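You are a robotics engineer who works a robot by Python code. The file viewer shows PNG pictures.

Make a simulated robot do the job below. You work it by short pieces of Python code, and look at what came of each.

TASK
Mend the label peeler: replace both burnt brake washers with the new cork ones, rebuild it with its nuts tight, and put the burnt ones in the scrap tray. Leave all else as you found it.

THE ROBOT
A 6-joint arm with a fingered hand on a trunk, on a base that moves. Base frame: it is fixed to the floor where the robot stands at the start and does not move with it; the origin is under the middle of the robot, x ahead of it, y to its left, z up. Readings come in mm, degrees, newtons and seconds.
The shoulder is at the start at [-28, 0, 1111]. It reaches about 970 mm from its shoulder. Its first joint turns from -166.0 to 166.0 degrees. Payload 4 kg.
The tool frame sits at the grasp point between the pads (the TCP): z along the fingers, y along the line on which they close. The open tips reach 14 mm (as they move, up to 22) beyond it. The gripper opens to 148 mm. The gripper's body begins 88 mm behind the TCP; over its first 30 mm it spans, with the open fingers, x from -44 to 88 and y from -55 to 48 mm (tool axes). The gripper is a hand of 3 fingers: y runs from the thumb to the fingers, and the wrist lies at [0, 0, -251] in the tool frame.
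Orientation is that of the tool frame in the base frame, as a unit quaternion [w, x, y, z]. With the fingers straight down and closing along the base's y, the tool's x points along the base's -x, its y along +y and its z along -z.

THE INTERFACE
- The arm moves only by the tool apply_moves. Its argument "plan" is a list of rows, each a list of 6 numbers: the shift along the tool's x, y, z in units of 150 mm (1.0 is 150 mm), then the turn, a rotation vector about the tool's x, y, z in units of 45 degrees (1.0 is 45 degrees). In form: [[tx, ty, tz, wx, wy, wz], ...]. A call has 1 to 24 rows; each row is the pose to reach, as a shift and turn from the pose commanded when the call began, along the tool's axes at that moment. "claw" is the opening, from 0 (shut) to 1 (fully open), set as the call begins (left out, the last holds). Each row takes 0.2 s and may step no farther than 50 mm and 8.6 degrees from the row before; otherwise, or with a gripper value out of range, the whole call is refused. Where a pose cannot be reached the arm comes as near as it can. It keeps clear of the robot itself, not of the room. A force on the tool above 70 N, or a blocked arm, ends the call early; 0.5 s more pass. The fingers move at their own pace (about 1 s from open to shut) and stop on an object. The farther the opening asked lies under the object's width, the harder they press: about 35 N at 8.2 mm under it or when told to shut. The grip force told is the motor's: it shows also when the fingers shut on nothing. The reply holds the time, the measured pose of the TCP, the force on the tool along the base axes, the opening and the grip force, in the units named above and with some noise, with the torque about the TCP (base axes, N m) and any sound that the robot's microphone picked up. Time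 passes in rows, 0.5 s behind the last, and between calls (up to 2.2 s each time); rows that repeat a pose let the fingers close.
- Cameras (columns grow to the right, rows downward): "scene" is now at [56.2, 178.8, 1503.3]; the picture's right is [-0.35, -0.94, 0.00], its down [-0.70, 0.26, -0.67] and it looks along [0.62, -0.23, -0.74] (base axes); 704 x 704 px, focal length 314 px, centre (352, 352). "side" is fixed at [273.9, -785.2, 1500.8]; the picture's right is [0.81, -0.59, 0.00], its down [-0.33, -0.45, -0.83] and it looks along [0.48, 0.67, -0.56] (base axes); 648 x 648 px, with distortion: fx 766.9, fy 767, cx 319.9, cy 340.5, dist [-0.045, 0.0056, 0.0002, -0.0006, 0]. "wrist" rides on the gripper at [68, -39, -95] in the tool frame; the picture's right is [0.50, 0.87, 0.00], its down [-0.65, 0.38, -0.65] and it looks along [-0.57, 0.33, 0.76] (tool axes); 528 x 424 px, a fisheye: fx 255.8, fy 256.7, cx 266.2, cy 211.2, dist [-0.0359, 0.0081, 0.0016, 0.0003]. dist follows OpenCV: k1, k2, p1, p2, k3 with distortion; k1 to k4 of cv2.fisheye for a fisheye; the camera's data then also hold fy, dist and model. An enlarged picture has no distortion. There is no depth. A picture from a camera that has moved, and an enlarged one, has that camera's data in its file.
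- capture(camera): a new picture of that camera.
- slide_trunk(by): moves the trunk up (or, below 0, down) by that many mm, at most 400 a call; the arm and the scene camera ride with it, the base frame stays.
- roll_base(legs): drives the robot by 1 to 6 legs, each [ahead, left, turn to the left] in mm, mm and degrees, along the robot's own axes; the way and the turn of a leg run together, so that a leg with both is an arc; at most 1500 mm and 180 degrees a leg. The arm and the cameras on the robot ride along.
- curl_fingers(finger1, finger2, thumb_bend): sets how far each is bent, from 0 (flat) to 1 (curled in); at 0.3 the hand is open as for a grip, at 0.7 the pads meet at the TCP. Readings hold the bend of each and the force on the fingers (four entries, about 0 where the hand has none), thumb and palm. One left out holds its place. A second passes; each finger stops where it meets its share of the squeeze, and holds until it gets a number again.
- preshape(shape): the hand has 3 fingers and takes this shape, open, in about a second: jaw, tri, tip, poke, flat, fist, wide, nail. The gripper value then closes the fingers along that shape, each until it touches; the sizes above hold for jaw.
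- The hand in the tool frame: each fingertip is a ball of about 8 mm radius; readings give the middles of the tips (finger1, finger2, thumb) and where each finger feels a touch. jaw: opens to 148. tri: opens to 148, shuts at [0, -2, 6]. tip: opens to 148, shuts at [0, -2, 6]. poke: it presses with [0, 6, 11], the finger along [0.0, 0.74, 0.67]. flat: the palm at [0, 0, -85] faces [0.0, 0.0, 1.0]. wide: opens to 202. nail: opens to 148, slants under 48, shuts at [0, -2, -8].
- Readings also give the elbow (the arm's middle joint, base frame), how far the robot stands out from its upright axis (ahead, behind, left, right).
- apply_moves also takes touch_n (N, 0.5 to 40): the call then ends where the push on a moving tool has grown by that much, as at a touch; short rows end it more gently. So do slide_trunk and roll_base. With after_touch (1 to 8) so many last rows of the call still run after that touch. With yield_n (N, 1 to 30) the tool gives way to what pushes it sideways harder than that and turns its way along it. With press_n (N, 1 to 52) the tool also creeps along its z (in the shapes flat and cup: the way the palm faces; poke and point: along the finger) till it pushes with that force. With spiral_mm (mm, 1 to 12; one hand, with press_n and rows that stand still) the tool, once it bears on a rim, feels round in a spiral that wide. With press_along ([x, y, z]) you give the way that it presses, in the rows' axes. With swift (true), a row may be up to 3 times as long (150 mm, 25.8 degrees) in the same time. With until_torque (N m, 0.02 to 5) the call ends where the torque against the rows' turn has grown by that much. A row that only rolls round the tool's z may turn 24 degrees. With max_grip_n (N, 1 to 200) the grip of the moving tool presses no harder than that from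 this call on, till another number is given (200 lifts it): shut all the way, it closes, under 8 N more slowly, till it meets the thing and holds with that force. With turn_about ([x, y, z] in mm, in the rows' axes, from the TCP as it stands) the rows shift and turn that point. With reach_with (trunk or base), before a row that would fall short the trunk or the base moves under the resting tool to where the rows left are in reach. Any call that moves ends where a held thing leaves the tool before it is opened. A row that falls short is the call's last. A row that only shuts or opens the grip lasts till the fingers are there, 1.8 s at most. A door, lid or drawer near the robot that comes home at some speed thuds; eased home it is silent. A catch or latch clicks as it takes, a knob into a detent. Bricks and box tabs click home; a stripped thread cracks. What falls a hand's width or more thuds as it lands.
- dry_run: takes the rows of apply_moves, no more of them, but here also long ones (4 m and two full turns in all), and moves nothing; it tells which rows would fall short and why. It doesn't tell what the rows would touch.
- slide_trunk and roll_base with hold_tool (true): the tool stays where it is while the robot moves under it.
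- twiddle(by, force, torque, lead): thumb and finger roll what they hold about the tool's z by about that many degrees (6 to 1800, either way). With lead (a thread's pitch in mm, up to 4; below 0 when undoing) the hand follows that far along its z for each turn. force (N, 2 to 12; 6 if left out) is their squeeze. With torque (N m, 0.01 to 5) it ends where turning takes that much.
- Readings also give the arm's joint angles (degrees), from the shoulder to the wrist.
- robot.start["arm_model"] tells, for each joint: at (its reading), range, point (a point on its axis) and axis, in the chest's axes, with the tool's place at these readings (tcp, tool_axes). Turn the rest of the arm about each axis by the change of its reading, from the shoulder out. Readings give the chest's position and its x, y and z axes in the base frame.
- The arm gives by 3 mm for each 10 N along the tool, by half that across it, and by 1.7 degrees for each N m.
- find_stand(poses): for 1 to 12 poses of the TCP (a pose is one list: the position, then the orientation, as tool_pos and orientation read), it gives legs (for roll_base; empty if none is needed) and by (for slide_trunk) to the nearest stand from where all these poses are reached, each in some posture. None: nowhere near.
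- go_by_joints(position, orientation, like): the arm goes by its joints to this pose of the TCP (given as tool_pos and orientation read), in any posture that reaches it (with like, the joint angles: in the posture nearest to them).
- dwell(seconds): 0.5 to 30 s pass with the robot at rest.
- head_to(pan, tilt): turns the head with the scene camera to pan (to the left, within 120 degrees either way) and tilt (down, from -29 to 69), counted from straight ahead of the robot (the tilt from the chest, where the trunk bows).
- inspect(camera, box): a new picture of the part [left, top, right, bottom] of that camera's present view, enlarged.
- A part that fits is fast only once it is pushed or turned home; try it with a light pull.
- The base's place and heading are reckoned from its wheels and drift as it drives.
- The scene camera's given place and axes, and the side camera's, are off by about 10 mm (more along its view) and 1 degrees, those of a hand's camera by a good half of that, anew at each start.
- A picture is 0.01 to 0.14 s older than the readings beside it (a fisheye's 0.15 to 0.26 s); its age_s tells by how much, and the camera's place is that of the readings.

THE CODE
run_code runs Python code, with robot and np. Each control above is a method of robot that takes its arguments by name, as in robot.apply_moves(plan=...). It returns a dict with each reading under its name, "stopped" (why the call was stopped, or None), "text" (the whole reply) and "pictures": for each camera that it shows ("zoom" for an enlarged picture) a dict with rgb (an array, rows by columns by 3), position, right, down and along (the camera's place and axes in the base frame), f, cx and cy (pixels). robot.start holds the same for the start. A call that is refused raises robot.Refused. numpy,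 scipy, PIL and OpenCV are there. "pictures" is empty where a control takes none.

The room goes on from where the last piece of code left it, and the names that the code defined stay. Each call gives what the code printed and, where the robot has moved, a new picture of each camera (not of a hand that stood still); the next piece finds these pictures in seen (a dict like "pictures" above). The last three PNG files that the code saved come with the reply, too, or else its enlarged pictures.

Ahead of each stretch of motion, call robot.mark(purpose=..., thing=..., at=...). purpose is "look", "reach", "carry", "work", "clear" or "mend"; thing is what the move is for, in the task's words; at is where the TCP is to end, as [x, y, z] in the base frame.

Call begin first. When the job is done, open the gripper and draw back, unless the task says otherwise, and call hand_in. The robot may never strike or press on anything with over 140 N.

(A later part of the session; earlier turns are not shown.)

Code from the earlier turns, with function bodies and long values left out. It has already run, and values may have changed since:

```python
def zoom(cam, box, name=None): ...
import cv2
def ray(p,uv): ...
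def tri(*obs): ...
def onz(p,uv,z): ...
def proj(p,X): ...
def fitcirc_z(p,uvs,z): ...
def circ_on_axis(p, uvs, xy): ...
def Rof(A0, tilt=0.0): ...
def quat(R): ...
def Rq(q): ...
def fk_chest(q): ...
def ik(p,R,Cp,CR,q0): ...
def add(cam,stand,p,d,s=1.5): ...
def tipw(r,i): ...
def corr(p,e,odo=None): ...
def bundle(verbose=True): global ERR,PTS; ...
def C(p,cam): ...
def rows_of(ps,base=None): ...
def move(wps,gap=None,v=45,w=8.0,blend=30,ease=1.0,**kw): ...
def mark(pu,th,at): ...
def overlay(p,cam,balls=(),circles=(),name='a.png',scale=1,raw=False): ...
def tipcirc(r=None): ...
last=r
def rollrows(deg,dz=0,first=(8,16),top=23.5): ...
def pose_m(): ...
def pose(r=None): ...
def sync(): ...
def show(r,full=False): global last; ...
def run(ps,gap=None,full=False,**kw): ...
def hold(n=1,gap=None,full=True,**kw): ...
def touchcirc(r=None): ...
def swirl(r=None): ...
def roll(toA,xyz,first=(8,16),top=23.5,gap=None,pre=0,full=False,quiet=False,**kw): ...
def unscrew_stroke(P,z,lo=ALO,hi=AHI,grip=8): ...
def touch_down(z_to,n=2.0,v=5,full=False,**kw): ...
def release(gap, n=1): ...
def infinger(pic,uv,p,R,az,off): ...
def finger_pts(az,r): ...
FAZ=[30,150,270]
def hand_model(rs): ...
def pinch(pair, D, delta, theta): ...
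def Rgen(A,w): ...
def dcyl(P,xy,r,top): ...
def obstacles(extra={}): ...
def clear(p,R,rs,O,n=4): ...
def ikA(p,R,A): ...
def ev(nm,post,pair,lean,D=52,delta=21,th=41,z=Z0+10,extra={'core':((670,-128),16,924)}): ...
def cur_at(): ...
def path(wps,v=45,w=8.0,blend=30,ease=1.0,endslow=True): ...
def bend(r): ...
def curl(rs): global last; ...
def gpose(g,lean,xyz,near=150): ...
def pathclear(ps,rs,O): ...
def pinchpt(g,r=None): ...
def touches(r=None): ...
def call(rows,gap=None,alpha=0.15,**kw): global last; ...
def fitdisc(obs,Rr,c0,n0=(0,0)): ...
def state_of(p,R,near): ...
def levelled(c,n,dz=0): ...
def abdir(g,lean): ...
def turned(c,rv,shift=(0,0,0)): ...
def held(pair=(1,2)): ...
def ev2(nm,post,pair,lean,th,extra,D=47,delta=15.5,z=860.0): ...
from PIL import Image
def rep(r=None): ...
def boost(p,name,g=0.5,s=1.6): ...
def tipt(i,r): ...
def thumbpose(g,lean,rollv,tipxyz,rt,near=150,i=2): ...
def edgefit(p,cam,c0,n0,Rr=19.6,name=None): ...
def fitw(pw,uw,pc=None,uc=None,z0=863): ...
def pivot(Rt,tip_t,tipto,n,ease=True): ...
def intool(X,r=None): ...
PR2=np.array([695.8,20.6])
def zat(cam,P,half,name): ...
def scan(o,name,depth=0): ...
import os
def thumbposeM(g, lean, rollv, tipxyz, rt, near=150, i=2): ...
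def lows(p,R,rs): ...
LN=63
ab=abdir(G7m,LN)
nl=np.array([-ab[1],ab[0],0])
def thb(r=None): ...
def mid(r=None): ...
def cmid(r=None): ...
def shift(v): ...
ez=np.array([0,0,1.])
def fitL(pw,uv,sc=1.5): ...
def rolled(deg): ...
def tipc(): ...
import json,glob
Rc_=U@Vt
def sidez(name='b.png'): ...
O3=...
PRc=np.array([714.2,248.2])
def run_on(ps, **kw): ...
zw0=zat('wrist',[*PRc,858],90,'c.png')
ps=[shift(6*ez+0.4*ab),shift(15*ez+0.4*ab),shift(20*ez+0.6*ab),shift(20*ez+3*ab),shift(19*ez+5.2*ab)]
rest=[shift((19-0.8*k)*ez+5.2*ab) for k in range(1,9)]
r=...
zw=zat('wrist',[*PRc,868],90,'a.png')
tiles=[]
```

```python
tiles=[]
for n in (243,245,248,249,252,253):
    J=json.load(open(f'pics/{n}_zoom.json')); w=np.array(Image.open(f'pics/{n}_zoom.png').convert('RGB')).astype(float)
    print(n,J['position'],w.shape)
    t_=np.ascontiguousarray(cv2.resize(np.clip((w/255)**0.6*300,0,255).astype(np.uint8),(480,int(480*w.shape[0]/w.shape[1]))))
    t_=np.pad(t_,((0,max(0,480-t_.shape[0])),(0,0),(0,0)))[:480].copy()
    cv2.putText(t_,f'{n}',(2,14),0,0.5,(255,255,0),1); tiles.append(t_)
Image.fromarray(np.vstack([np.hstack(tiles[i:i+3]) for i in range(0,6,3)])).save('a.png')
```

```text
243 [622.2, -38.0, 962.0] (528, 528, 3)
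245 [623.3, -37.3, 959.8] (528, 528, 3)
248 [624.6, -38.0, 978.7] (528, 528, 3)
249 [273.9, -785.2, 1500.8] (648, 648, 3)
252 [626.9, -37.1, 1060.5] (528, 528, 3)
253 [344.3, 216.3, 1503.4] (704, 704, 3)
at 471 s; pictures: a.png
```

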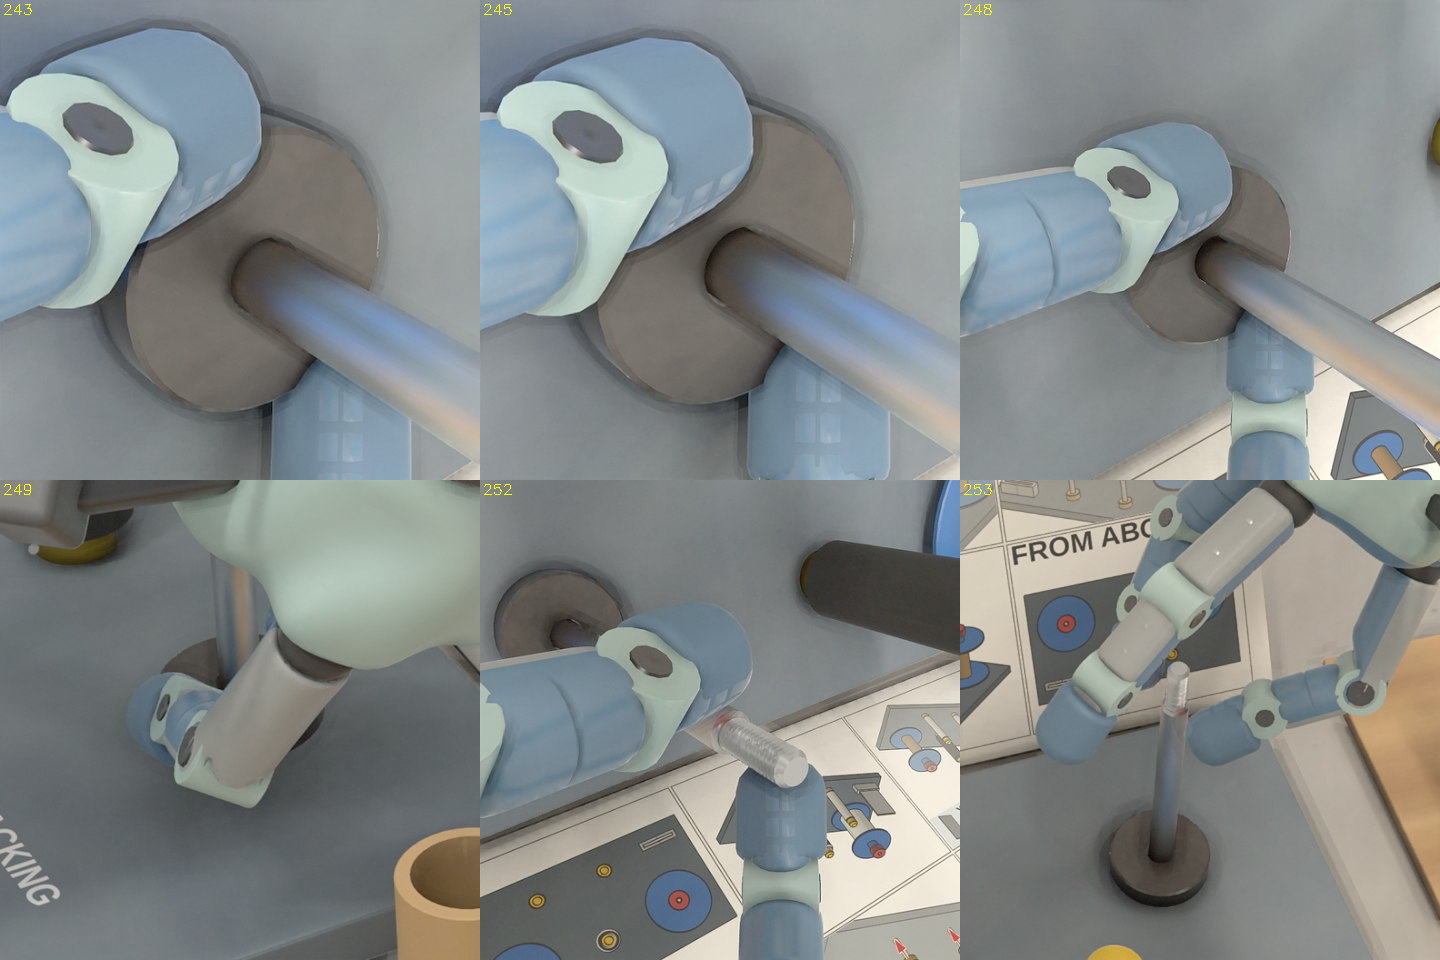

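```python
for delta in (15.5,20,24):
    g=pinch((2,0),47.5,delta,41)
    for LNx in (63,):
        for d in (23.75,19.5):
            p_,A_,w_=thumbpose(g,LNx,0,np.r_[PRc-d*ab[:2],860],g['rA'],20); R_=Rgen(A_,w_)
            rs=[g['rB'],76,g['rA']]
            print(delta,round(g['rA'],1),round(g['rB'],1),round(g['low']),round(A_),clear(p_,R_,rs,O3,4),lows(p_,R_,rs),ikA(p_,R_,A_)[0])
```

```text
15.5 19.3 34.8 321 24 [(2.9, 'f1', 'Lpost'), (5.7, 'palm', 'Lpost'), (8.2, 'f0', 'Lpost'), (9.3, 'f2', 'Lpost')] {'palm': 902.0, 'cam': 875.0} [-35.0, 54.0, 70.0, -22.0, 87.0, 111.0]
15.5 19.3 34.8 321 24 [(-1.2, 'f1', 'Lpost'), (5.1, 'f2', 'Lpost'), (5.9, 'palm', 'Lpost'), (12.4, 'f0', 'Lpost')] {'palm': 902.0, 'cam': 875.0} [-34.0, 54.0, 70.0, -22.0, 88.0, 110.0]
20 16.8 36.8 318 21 [(7.4, 'palm', 'Lpost'), (7.8, 'f1', 'Lpost'), (8.2, 'f0', 'Lpost'), (9.3, 'f2', 'Lpost')] {'palm': 901.0, 'cam': 875.0} [-35.0, 54.0, 71.0, -22.0, 87.0, 114.0]
20 16.8 36.8 318 21 [(3.7, 'f1', 'Lpost'), (5.1, 'f2', 'Lpost'), (6.3, 'palm', 'Lpost'), (12.4, 'f0', 'Lpost')] {'palm': 901.0, 'cam': 875.0} [-34.0, 54.0, 70.0, -22.0, 87.0, 113.0]
24 14.5 38.5 315 18 [(6.8, 'palm', 'Lpost'), (8.2, 'f0', 'Lpost'), (9.3, 'f2', 'Lpost'), (12.2, 'f1', 'Lpost')] {'palm': 901.0, 'cam': 875.0} [-35.0, 54.0, 71.0, -22.0, 87.0, 117.0]
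24 14.5 38.5 315 18 [(5.1, 'f2', 'Lpost'), (7.6, 'palm', 'Lpost'), (8.1, 'f1', 'Lpost'), (12.4, 'f0', 'Lpost')] {'palm': 901.0, 'cam': 875.0} [-35.0, 54.0, 70.0, -22.0, 87.0, 116.0]
at 471 s; pictures: none, as the robot has not moved
```

```python
def nails(R):
    out=[]
    for i in (2,0):
        e=np.array([np.cos(np.radians(FAZ[i])),np.sin(np.radians(FAZ[i])),0]); t=np.array([-e[1],e[0],0])
        c=min([R@(s*4.8*t+1.2*e+[0,0,9.1]) for s in (1,-1)],key=lambda v:v[2]); out.append((c@np.c_[ab,nl,ez]).round(1).tolist())
    return out
for th in (41,45):
  for delta in (8,13,17,20,24):
    g=pinch((2,0),41.5,delta,th)
    p_,A_,w_=thumbpose(g,63,0,np.r_[PRc-20.75*ab[:2],860],g['rA'],20); R_=Rgen(A_,w_)
    rs=[g['rB'],82,g['rA']]
    print(th,delta,round(g['rA'],1),round(g['rB'],1),round(g['low']),nails(R_),clear(p_,R_,rs,O3,3),clear(p_+2.5*ab,R_,rs,O3,1),lows(p_,R_,rs))
```

```text
41 8 19.8 27.8 324 [[1.8, -2.5, -9.9], [-0.9, -2.3, -10.1]] [(-4.3, 'f1', 'Lpost'), (5.2, 'f0', 'Lpost'), (6.2, 'palm', 'Lpost')] [(-6.7, 'f1', 'Lpost')] {'palm': 901.0, 'cam': 874.0}
41 13 17.2 30.2 321 [[2.1, -2.6, -9.8], [-0.6, -2.3, -10.1]] [(1.5, 'f1', 'Lpost'), (5.2, 'f0', 'Lpost'), (6.3, 'f2', 'Lpost')] [(-1.0, 'f1', 'Lpost')] {'palm': 901.0, 'cam': 874.0}
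41 17 15.0 32.0 318 [[2.3, -2.7, -9.7], [-0.4, -2.2, -10.1]] [(5.2, 'f0', 'Lpost'), (6.2, 'f1', 'Lpost'), (6.3, 'f2', 'Lpost')] [(3.7, 'f1', 'Lpost')] {'palm': 900.0, 'cam': 874.0}
41 20 13.3 33.3 316 [[2.5, -2.7, -9.7], [-0.2, -2.2, -10.1]] [(5.2, 'f0', 'Lpost'), (6.3, 'f2', 'Lpost'), (8.1, 'palm', 'Lpost')] [(3.8, 'f2', 'Lpost')] {'palm': 900.0, 'cam': 874.0}
41 24 10.9 34.9 313 [[2.7, -2.8, -9.6], [0.1, -2.2, -10.1]] [(5.2, 'f0', 'Lpost'), (6.3, 'f2', 'Lpost'), (8.2, 'palm', 'Lpost')] [(3.8, 'f2', 'Lpost')] {'palm': 899.0, 'cam': 874.0}
45 8 19.8 27.8 324 [[1.8, -3.2, -9.7], [-0.9, -3.0, -9.9]] [(-3.9, 'f1', 'Lpost'), (5.2, 'f0', 'Lpost'), (6.3, 'f2', 'Lpost')] [(-6.2, 'f1', 'Lpost')] {'palm': 894.0, 'cam': 865.0}
45 13 17.2 30.2 321 [[2.1, -3.3, -9.6], [-0.6, -3.0, -9.9]] [(2.1, 'f1', 'Lpost'), (5.2, 'f0', 'Lpost'), (6.3, 'f2', 'Lpost')] [(-0.3, 'f1', 'Lpost')] {'palm': 894.0, 'cam': 865.0}
45 17 15.0 32.0 318 [[2.3, -3.3, -9.5], [-0.4, -2.9, -9.9]] [(5.2, 'f0', 'Lpost'), (6.3, 'f2', 'Lpost'), (6.9, 'f1', 'Lpost')] [(3.8, 'f2', 'Lpost')] {'palm': 893.0, 'cam': 865.0}
45 20 13.3 33.3 316 [[2.5, -3.4, -9.5], [-0.2, -2.9, -9.9]] [(5.2, 'f0', 'Lpost'), (6.3, 'f2', 'Lpost'), (10.3, 'cam', 'lf')] [(3.8, 'f2', 'Lpost')] {'palm': 893.0, 'cam': 865.0}
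45 24 10.9 34.9 313 [[2.7, -3.5, -9.4], [0.1, -2.9, -9.9]] [(5.2, 'f0', 'Lpost'), (6.3, 'f2', 'Lpost'), (10.9, 'cam', 'lf')] [(3.8, 'f2', 'Lpost')] {'palm': 892.0, 'cam': 865.0}
at 471 s; pictures: none, as the robot has not moved
```

```python
PRc=np.array([714.0,248.7])
GA=pinch((2,0),41.5,18,41); print(GA['rA'],GA['rB'])
TT=np.array([0,-14.5,5.8])
p,A,w=thumbpose(GA,LN,-0.3,np.r_[PRc-27.5*ab[:2]+0.8*nl[:2],868],14.5,20); RA=Rgen(A,w)
mark('mend','left burnt washer',p-[0,0,8])
r=curl([47,80,14.5]); thb()
ps=pivot(RA,TT,np.r_[PRc-27.5*ab[:2]+0.8*nl[:2],866.5],3)
print([clear(*q,[47,80,14.5],O3,2) for q in ps])
r=run(ps); thb()
ps=[shift(-ez*2.2*k) for k in range(1,6)]
r=run(ps,touch_n=4,full=True); thb(); rep()
def wview(name='a.png',z=858):
    zw=zat('wrist',[*PRc,z],90,name)
    overlay(zw,'wrist',balls=[(tipw(last,2),8),(tipw(last,0),8)],circles=[([*PRc,858.7],20),([*PRc,880],5)],name=name,scale=1.5); return zw
zw=wview()
```

```text
14.3898125972256 32.3898125972256
t 471.9 stop None pos [698.1, 254.6, 884.9] cmd [698.1 255.8 887. ] F [0.0, -0.5, -0.4] T [0.0, -0.02, -0.01] gap 42.9 ff [0.1, 0.0, 0.0, 0.1] j7 127.5
  bend [0.48, 0.33, 0.66] tips [[42.0, 23.9, 6.3], [-66.0, 38.1, 6.4], [0.4, -14.8, 5.8]] touch None q [-35.9, 52.0, 0.0, 72.2, -22.7, 87.2, 127.5]
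  r [48.3 76.2 14.8]
   thumb ab -24.9 nl 3.5 z 872.3 | fB ab 31.4 nl -2.0 z 878.0
[[(12.4, 'f2', 'Lpost'), (13.3, 'palm', 'Lpost')], [(9.7, 'palm', 'Lpost'), (13.0, 'f0', 'Lpost')], [(8.7, 'palm', 'Lpost'), (12.4, 'f0', 'Lpost')]]
t 473.0 stop None pos [698.2, 253.4, 876.1] cmd [697.8 253.8 877.2] F [-1.4, 0.7, -0.1] T [-0.01, -0.01, -0.01] gap 42.8 ff [0.1, 0.0, 0.0, 0.1] j7 114.9
   thumb ab -26.8 nl 1.0 z 864.9 | fB ab 29.8 nl 4.1 z 861.8
t 474.1 stop stopped in row 3: the force on the tool changed by as much as was asked; the commanded pose now lies on the row's line, as far along as the tool got pos [699.1, 253.4, 874.0] cmd [698.  253.7 874. ] F [-0.2, -0.4, 1.7] T [-0.06, -0.09, -0.03] gap 42.8 ff [2.2, 0.1, 0.0, 0.1] j7 115.2
  bend [0.48, 0.33, 0.66] tips [[42.4, 24.8, 6.7], [-66.0, 38.1, 6.4], [0.4, -14.8, 5.8]] touch [[45.0, 21.4, 14.5], None, None] q [-35.4, 53.5, 0.0, 71.3, -22.1, 87.0, 115.2]
   thumb ab -25.9 nl 1.4 z 862.8 | fB ab 31.7 nl 4.0 z 859.9
   f0: c[742.6, 236.5, 851.3] tip[744.0, 237.9, 859.9] |d|=8.8 alpha=77  Fab 0.0 Fnl -0.4 Fz 1.7
at 474 s; pictures: scene, wrist, side, a.png
```

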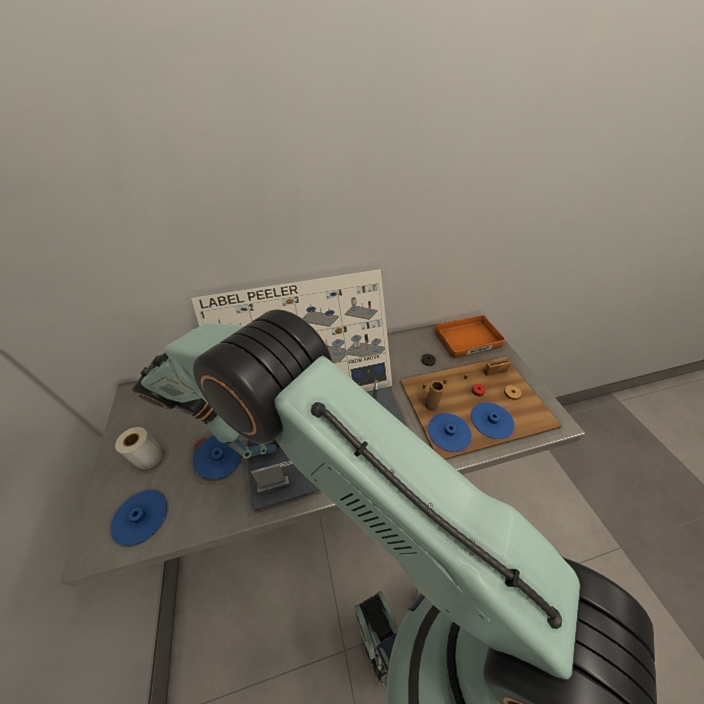

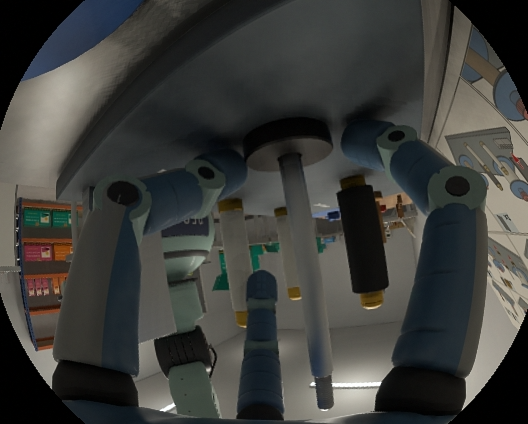

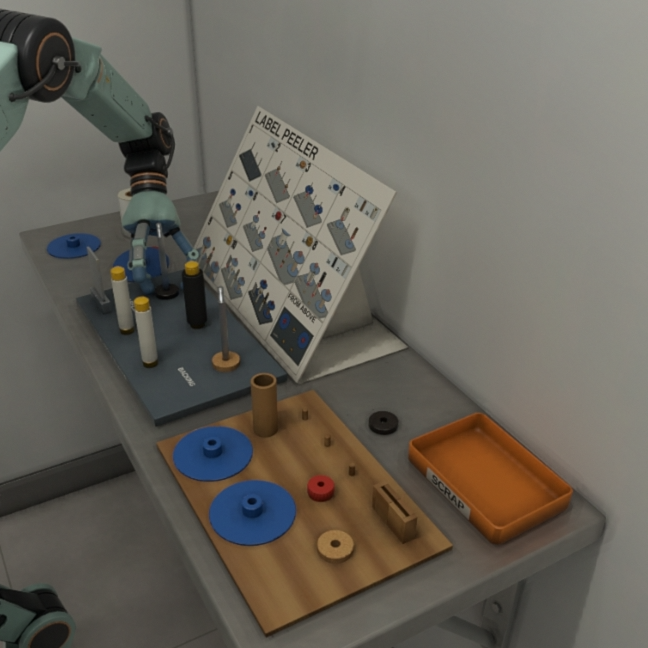

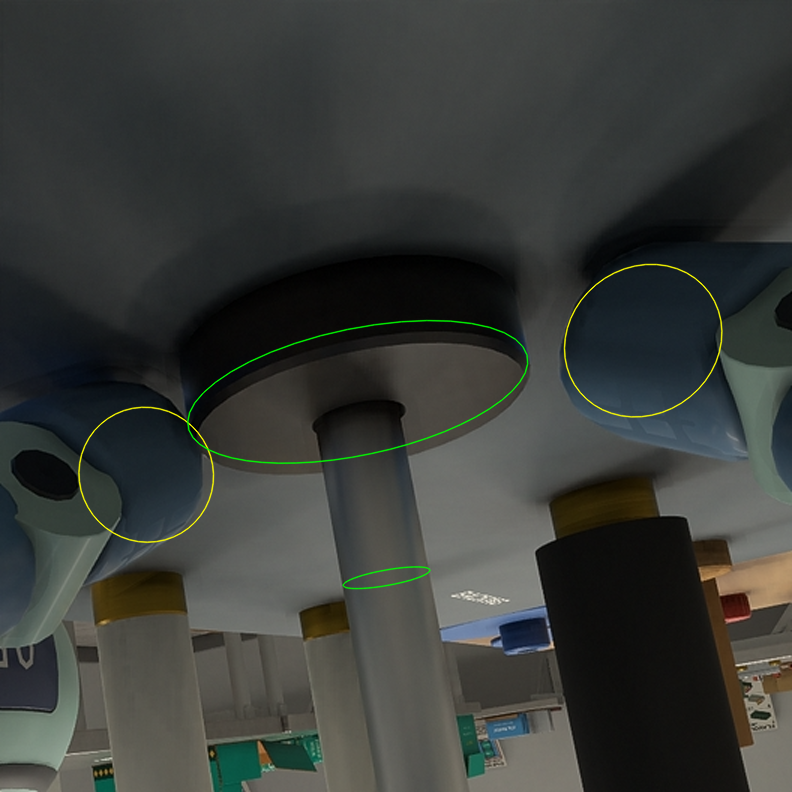

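```python
mark('work','left burnt washer',pose()[0]+5.5*ab+[0,0,12])
r=curl([41,None,None]); thb()
ps=[shift(-2.2*ez-0.3*ab),shift(-3.2*ez+1.5*ab),shift(-3.4*ez+4*ab),shift(-3.4*ez+6.2*ab)]
r=run(ps,full=True); thb(); rep()
r=curl([29.5,None,None]); thb(); rep(); mid()
zw=wview(); zs0=sidez()
```

```text
t 475.2 stop None pos [699.3, 253.1, 873.5] cmd [698.  253.7 874. ] F [2.3, -0.2, 1.8] T [0.02, -0.07, 0.0] gap 35.5 ff [2.9, 0.1, 0.0, 0.0] j7 115.2
  bend [0.52, 0.33, 0.66] tips [[36.0, 21.3, 6.5], [-66.0, 38.1, 6.4], [0.4, -14.8, 5.8]] touch [[33.2, 15.9, 9.2], None, None] q [-35.4, 53.4, 0.0, 71.4, -22.1, 86.8, 115.2]
  r [41.8 76.2 14.8]
   thumb ab -25.6 nl 1.3 z 862.3 | fB ab 25.1 nl 2.2 z 861.1
t 476.5 stop None pos [700.7, 250.8, 872.0] cmd [703.5 250.9 870.6] F [-5.1, 0.7, 7.3] T [-0.01, -0.02, 0.04] gap 34.9 ff [3.7, 0.0, 6.6, 0.1] j7 114.7
  bend [0.53, 0.33, 0.65] tips [[34.4, 20.7, 5.4], [-66.0, 38.1, 6.4], [-0.5, -15.8, 5.7]] touch [[34.9, 16.0, 11.9], None, [5.1, -14.0, 10.4]] q [-35.0, 53.9, 0.0, 70.7, -22.2, 87.1, 114.7]
   thumb ab -24.7 nl -0.1 z 860.9 | fB ab 25.8 nl 0.9 z 860.7
   f0: c[733.9, 237.8, 853.5] tip[737.4, 237.8, 860.7] |d|=8.0 alpha=64 | f2: c[696.1, 256.7, 855.4] tip[691.9, 259.8, 860.9] |d|=7.6 alpha=46  Fab -4.9 Fnl -1.7 Fz 7.3
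t 477.4 stop None pos [701.4, 250.0, 872.3] cmd [703.5 250.9 870.6] F [-3.7, 2.1, 7.9] T [0.05, 0.01, 0.0] gap 34.2 ff [3.3, 0.0, 9.4, 0.1] j7 114.5
  bend [0.53, 0.33, 0.67] tips [[34.7, 20.7, 6.1], [-66.0, 38.1, 6.4], [0.0, -16.6, 6.7]] touch [[33.7, 14.9, 11.1], None, [4.2, -14.2, 12.2]] q [-35.0, 53.8, 0.0, 70.7, -22.1, 87.1, 114.5]
  r [40.4 76.2 16.6]
   thumb ab -24.0 nl -0.4 z 859.8 | fB ab 27.0 nl 0.2 z 860.3
   f0: c[733.3, 238.1, 854.4] tip[738.1, 236.6, 860.3] |d|=7.8 alpha=50 | f2: c[695.4, 254.9, 854.7] tip[692.4, 259.2, 859.8] |d|=7.3 alpha=44  Fab -4.3 Fnl 0.2 Fz 7.9
   mid ab 1.5 nl -0.1 z 860.1 |AB| 50.9 dz(fB-th) 0.5
at 477 s; pictures: scene, wrist, side, a.png, b.png
```

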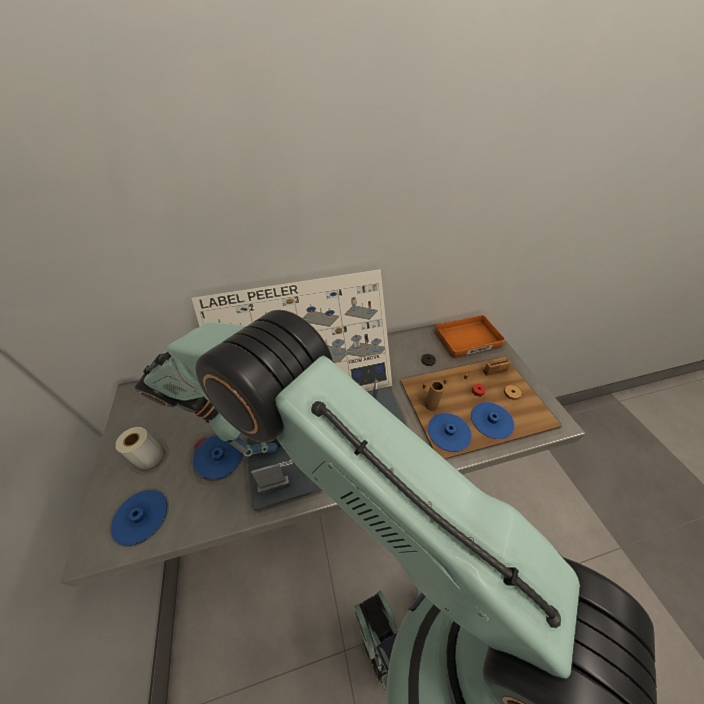

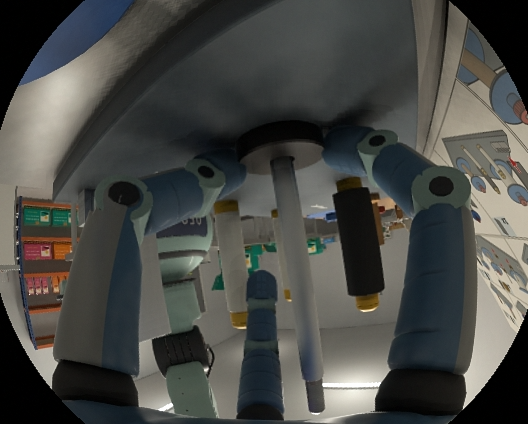

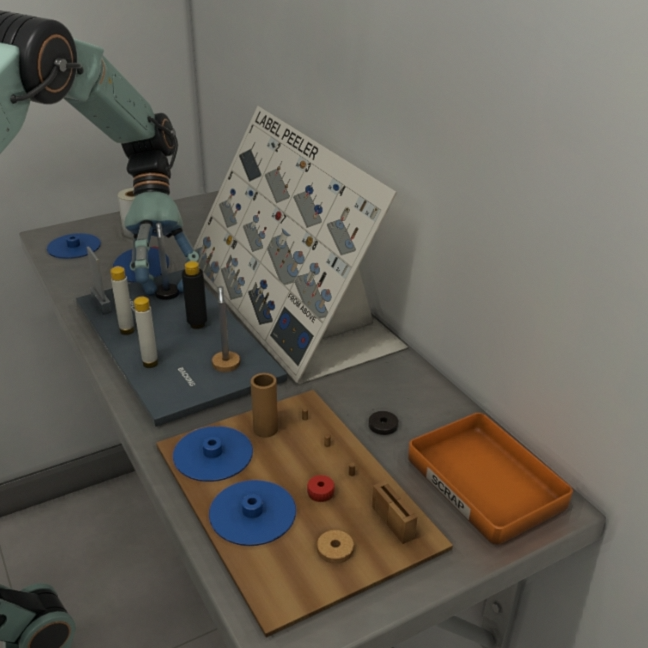

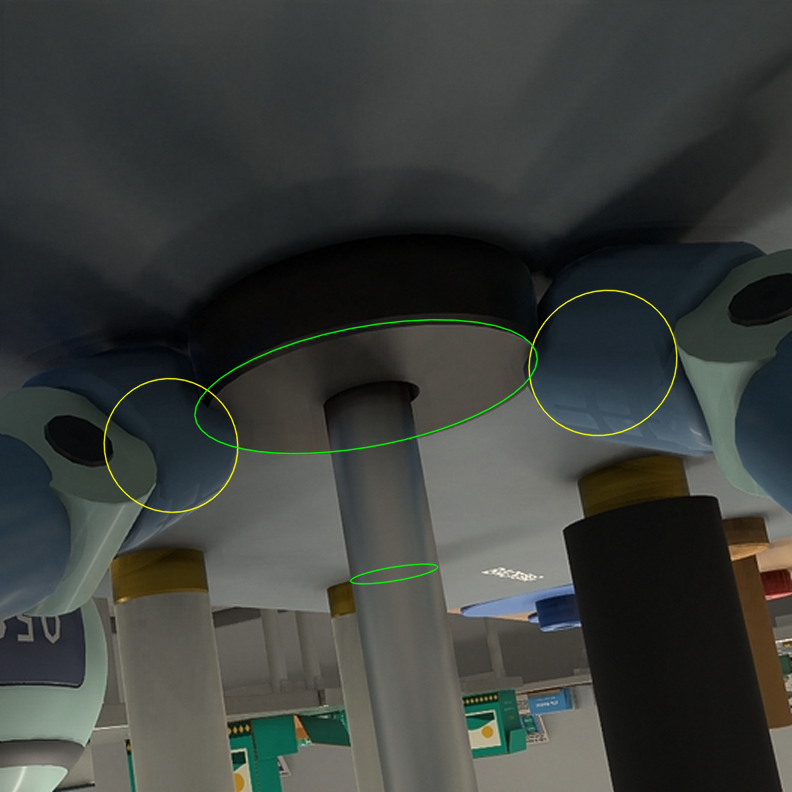

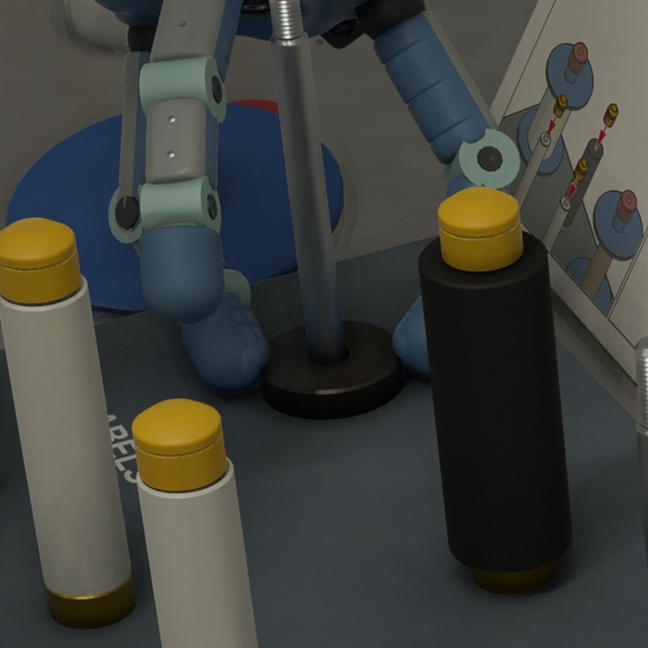

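```python
r=run([shift(-0.3*ez)],max_grip_n=26,full=True); thb()
r=curl([29.5,None,None]); thb(); rep(); mid(); print(r['finger_force'])
zw=wview(); zs1=sidez()
```

```text
t 477.9 stop None pos [701.5, 250.0, 872.3] cmd [703.5 250.9 870.3] F [-2.8, 3.4, 7.4] T [0.08, -0.01, 0.0] gap 34.2 ff [3.3, 0.1, 9.3, 0.0] j7 114.5
  bend [0.53, 0.31, 0.67] tips [[34.7, 20.7, 6.1], [-68.7, 40.3, 5.7], [0.0, -16.6, 6.7]] touch [[33.1, 14.5, 12.6], None, [3.8, -13.9, 12.4]] q [-35.0, 53.8, 0.0, 70.7, -22.1, 87.1, 114.5]
   thumb ab -23.9 nl -0.4 z 859.8 | fB ab 27.0 nl 0.2 z 860.3
t 478.8 stop None pos [702.1, 251.1, 873.8] cmd [703.5 250.9 870.3] F [-2.2, 1.1, 8.4] T [0.0, -0.02, 0.1] gap 32.7 ff [7.4, 0.0, 11.8, 0.0] j7 114.5
  bend [0.54, 0.31, 0.67] tips [[32.6, 19.4, 6.8], [-70.5, 40.1, 6.1], [0.0, -16.6, 6.7]] touch [[30.1, 13.5, 10.0], None, [4.1, -14.3, 11.1]] q [-35.0, 53.8, 0.0, 70.6, -22.2, 87.1, 114.5]
  r [37.9 81.1 16.6]
   thumb ab -23.9 nl 0.8 z 861.3 | fB ab 24.7 nl 0.7 z 861.8
   f0: c[730.7, 240.4, 857.9] tip[736.3, 238.1, 861.8] |d|=7.2 alpha=33 | f2: c[696.3, 256.6, 857.1] tip[693.1, 260.2, 861.3] |d|=6.4 alpha=41  Fab -2.5 Fnl -0.0 Fz 8.4
   mid ab 0.4 nl 0.7 z 861.5 |AB| 48.6 dz(fB-th) 0.5
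9.0
at 479 s; pictures: scene, wrist, side, a.png, b.png
```

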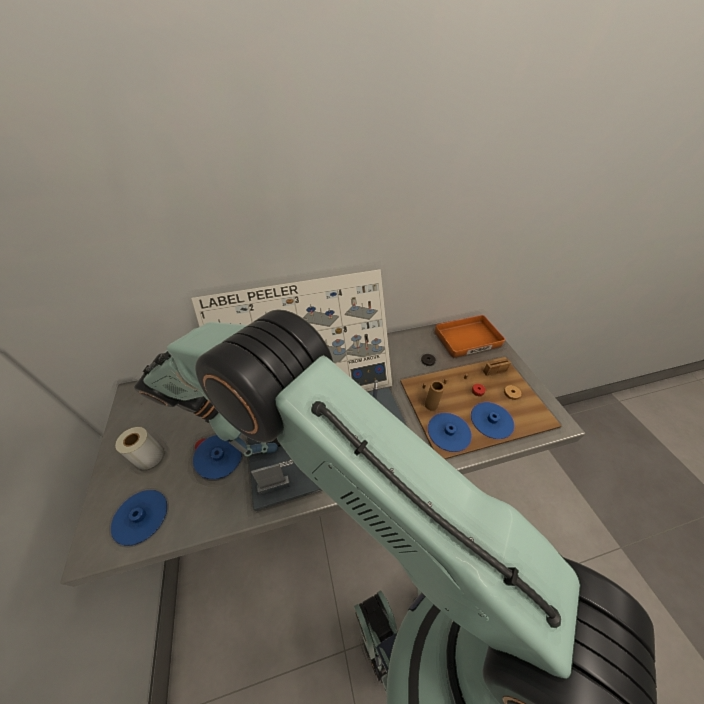

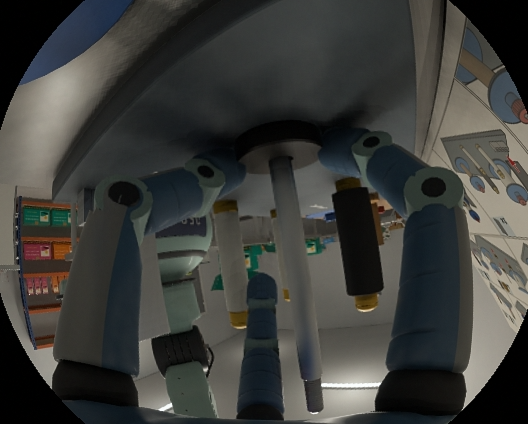

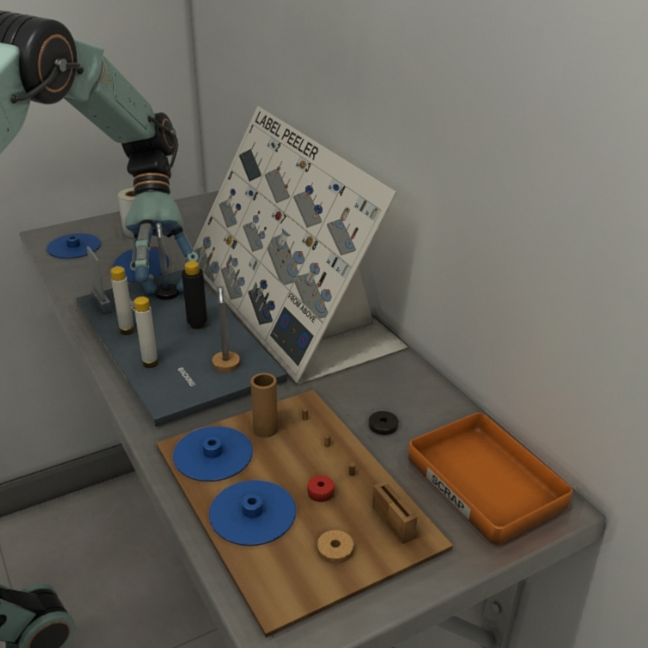

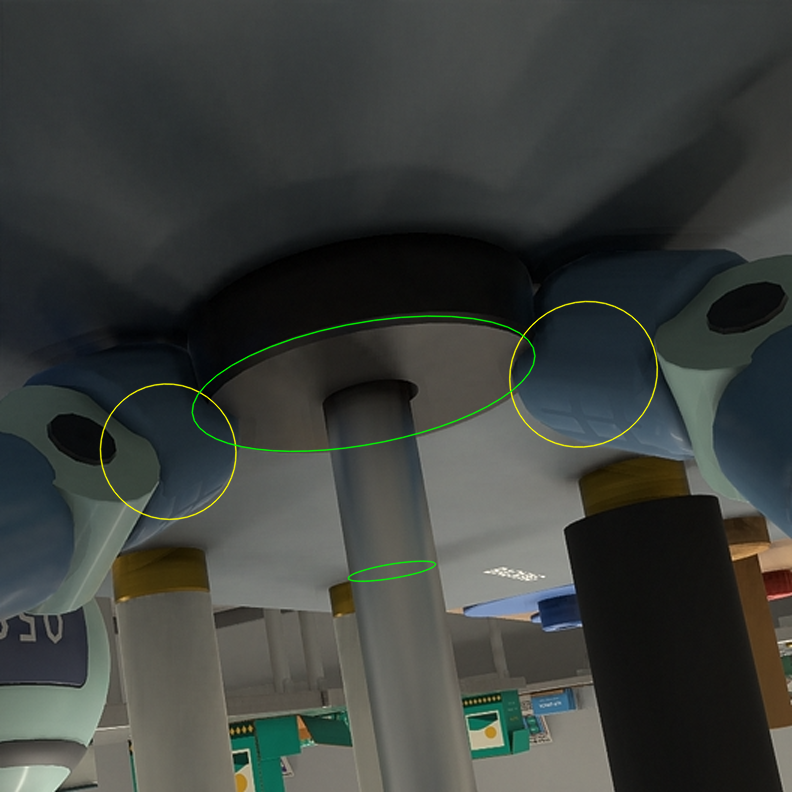

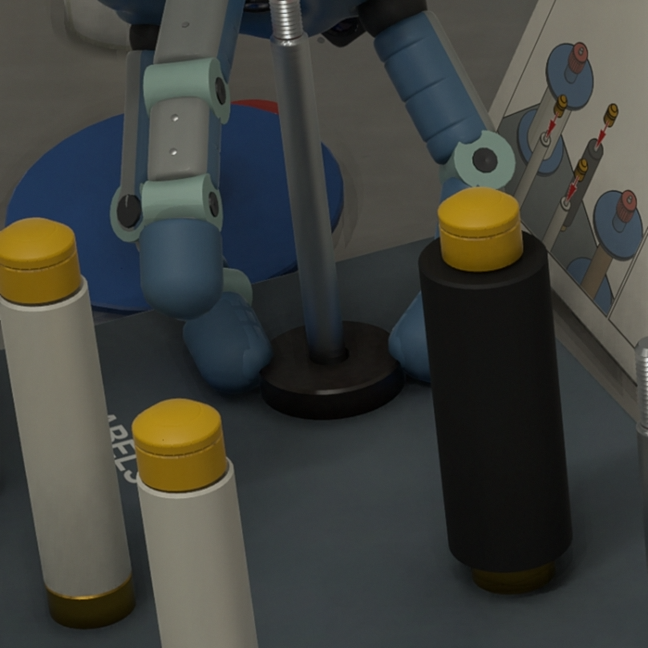

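```python
ps=[shift(9*ez-1.5*ab),shift(19*ez-1.5*ab),shift(18*ez+1.0*ab)]
r=call(rows_of(ps)); show(r,True); thb(); rep()
zw1=wview('c.png',866)
if r['finger forces'][4]>0.5:
    r=curl([44,None,None]); thb(); rep()
zw2=wview('a.png',866); zs1=sidez()
```

```text
t 479.7 stop None pos [704.5, 251.0, 888.3] cmd [704.4 250.6 888.3] F [-0.3, 0.4, 0.2] T [0.0, 0.03, 0.0] gap 32.8 ff [3.6, 0.1, 5.0, 0.0] j7 114.1
  bend [0.55, 0.31, 0.66] tips [[31.2, 17.8, 7.5], [-70.5, 40.1, 6.1], [0.6, -18.4, 7.9]] touch [[29.3, 12.1, 9.1], None, [5.0, -15.6, 10.5]] q [-35.0, 52.4, 0.0, 70.6, -22.2, 88.4, 114.1]
   thumb ab -22.6 nl 2.3 z 873.8 | fB ab 24.8 nl 1.2 z 875.7
   f0: c[732.1, 241.7, 872.8] tip[736.6, 238.5, 875.7] |d|=6.2 alpha=28 | f2: c[699.1, 258.1, 871.0] tip[694.9, 261.0, 873.8] |d|=5.8 alpha=29  Fab -0.4 Fnl 0.2 Fz 0.2
t 480.9 stop None pos [704.6, 250.9, 888.2] cmd [704.4 250.6 888.3] F [-1.8, 1.0, 1.0] T [0.0, 0.04, 0.02] gap 41.0 ff [0.0, 0.0, 1.6, 0.0] j7 114.0
  bend [0.5, 0.31, 0.66] tips [[38.0, 22.0, 8.8], [-70.5, 40.1, 6.1], [0.1, -19.9, 8.1]] touch [None, None, [4.9, -16.5, 11.0]] q [-34.9, 52.5, 0.0, 70.6, -22.2, 88.4, 114.0]
  r [43.9 81.1 19.9]
   thumb ab -23.9 nl 2.6 z 873.1 | fB ab 32.6 nl 1.9 z 873.2
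   f2: c[698.6, 258.4, 870.2] tip[693.9, 261.9, 873.1] |d|=6.5 alpha=26  Fab -2.1 Fnl 0.1 Fz 1.0
at 481 s; pictures: scene, wrist, side, c.png, a.png, b.png
```

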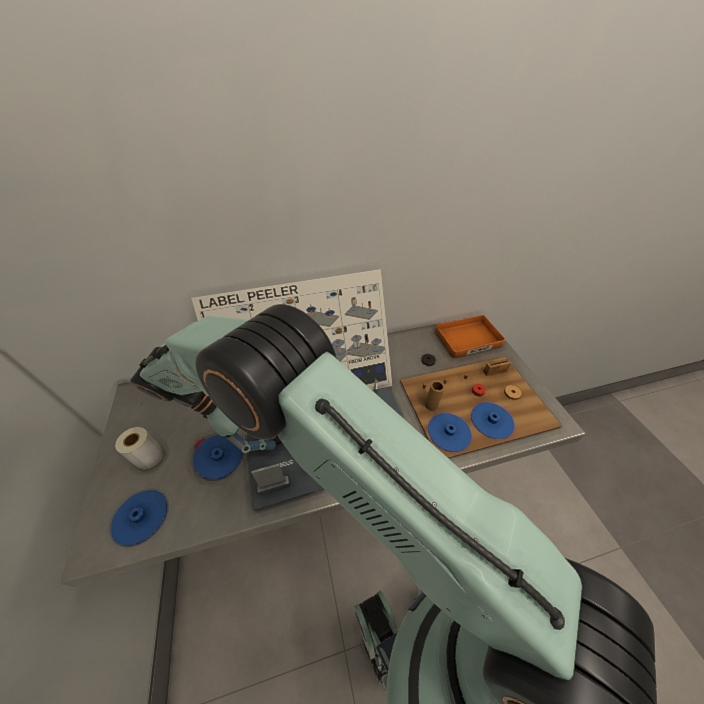

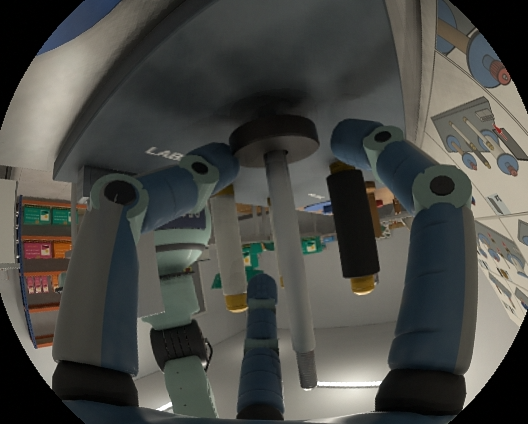

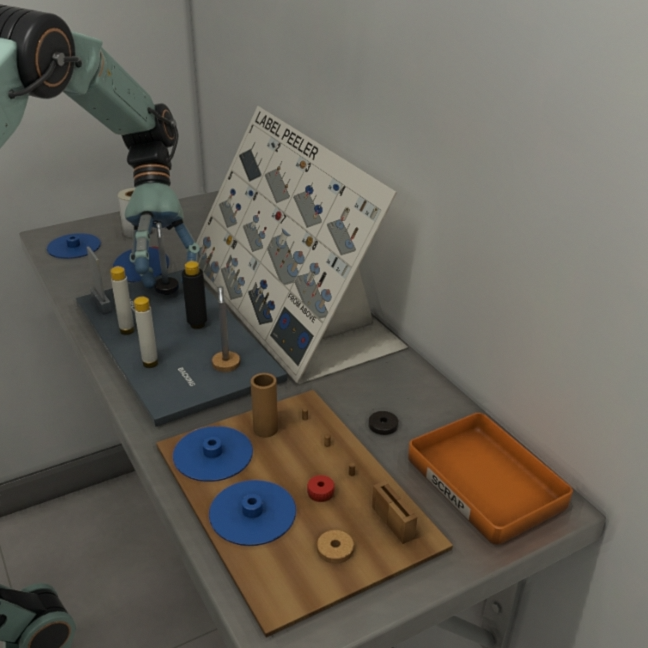

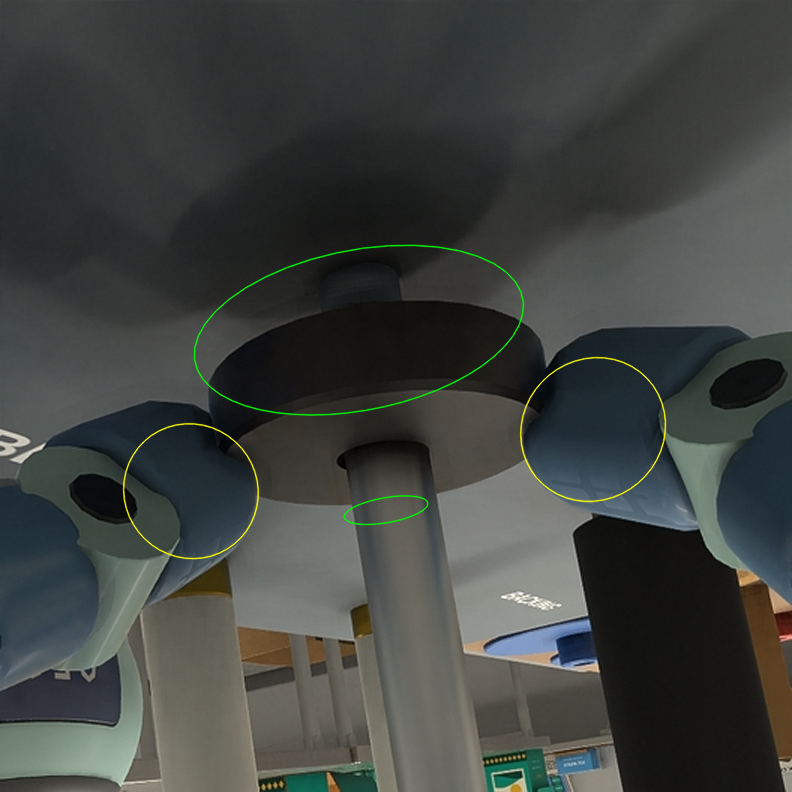

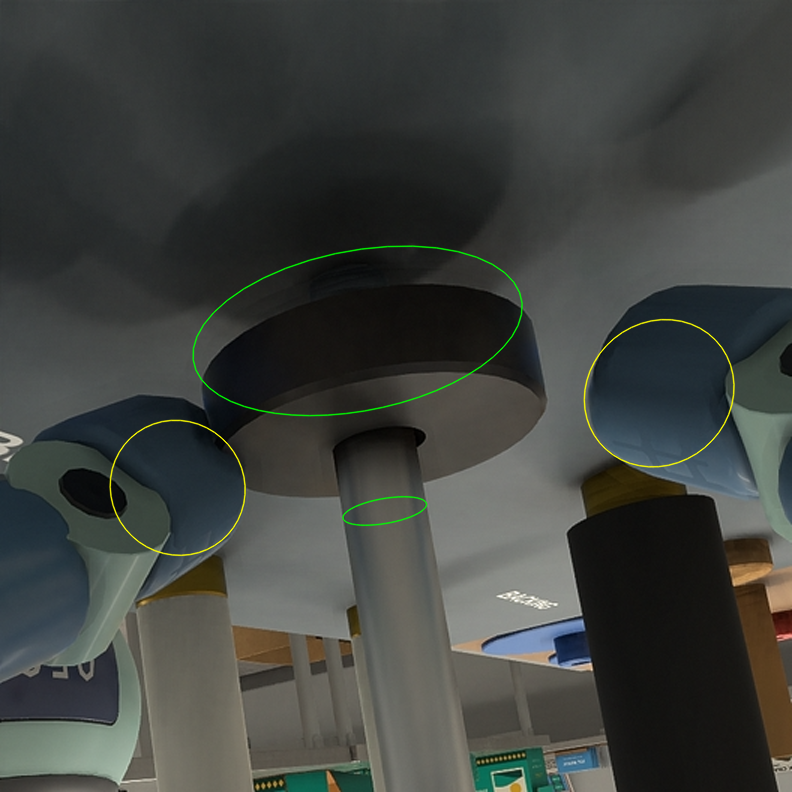

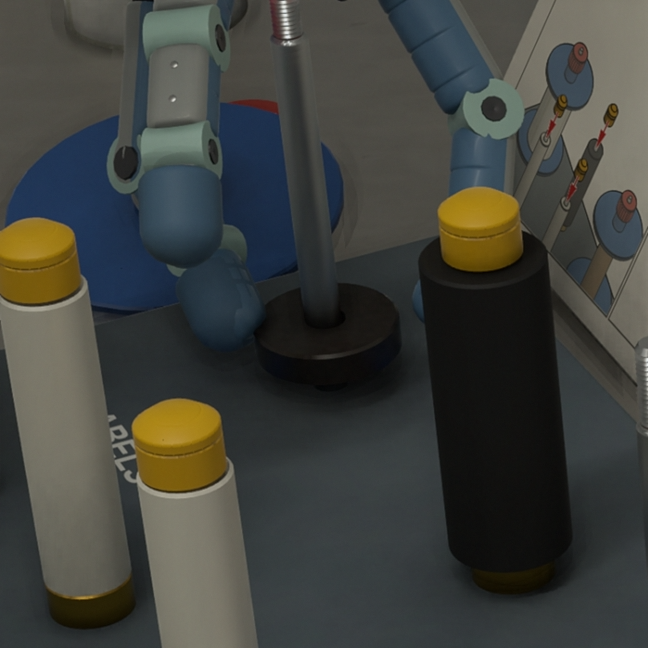

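```python
ps=[shift(1.2*ab-0.9*ez),shift(2.0*ab-1.8*ez)]+[shift(2.0*ab-(1.8+0.6*k)*ez) for k in range(1,11)]
r=run_on(ps); print(r['fingertips']); thb(); rep()
zw2=wview('a.png',866); zs1=sidez()
```

```text
t 483.7 stop None pos [705.7, 248.6, 881.3] cmd [706.2 249.6 880.5] F [-3.2, 1.4, 2.1] T [0.06, 0.09, 0.03] gap 41.8 ff [0.0, 0.0, 4.0, 0.1] j7 113.9
[[38.0, 22.0, 8.8], [-70.5, 40.1, 6.1], [-0.6, -20.8, 8.4]]
   thumb ab -23.0 nl 1.0 z 866.0 | fB ab 34.6 nl 0.2 z 866.2
   f2: c[697.9, 256.8, 863.2] tip[693.9, 260.0, 866.0] |d|=5.8 alpha=29  Fab -3.5 Fnl -0.2 Fz 2.1
at 484 s; pictures: scene, wrist, side, a.png, b.png
```

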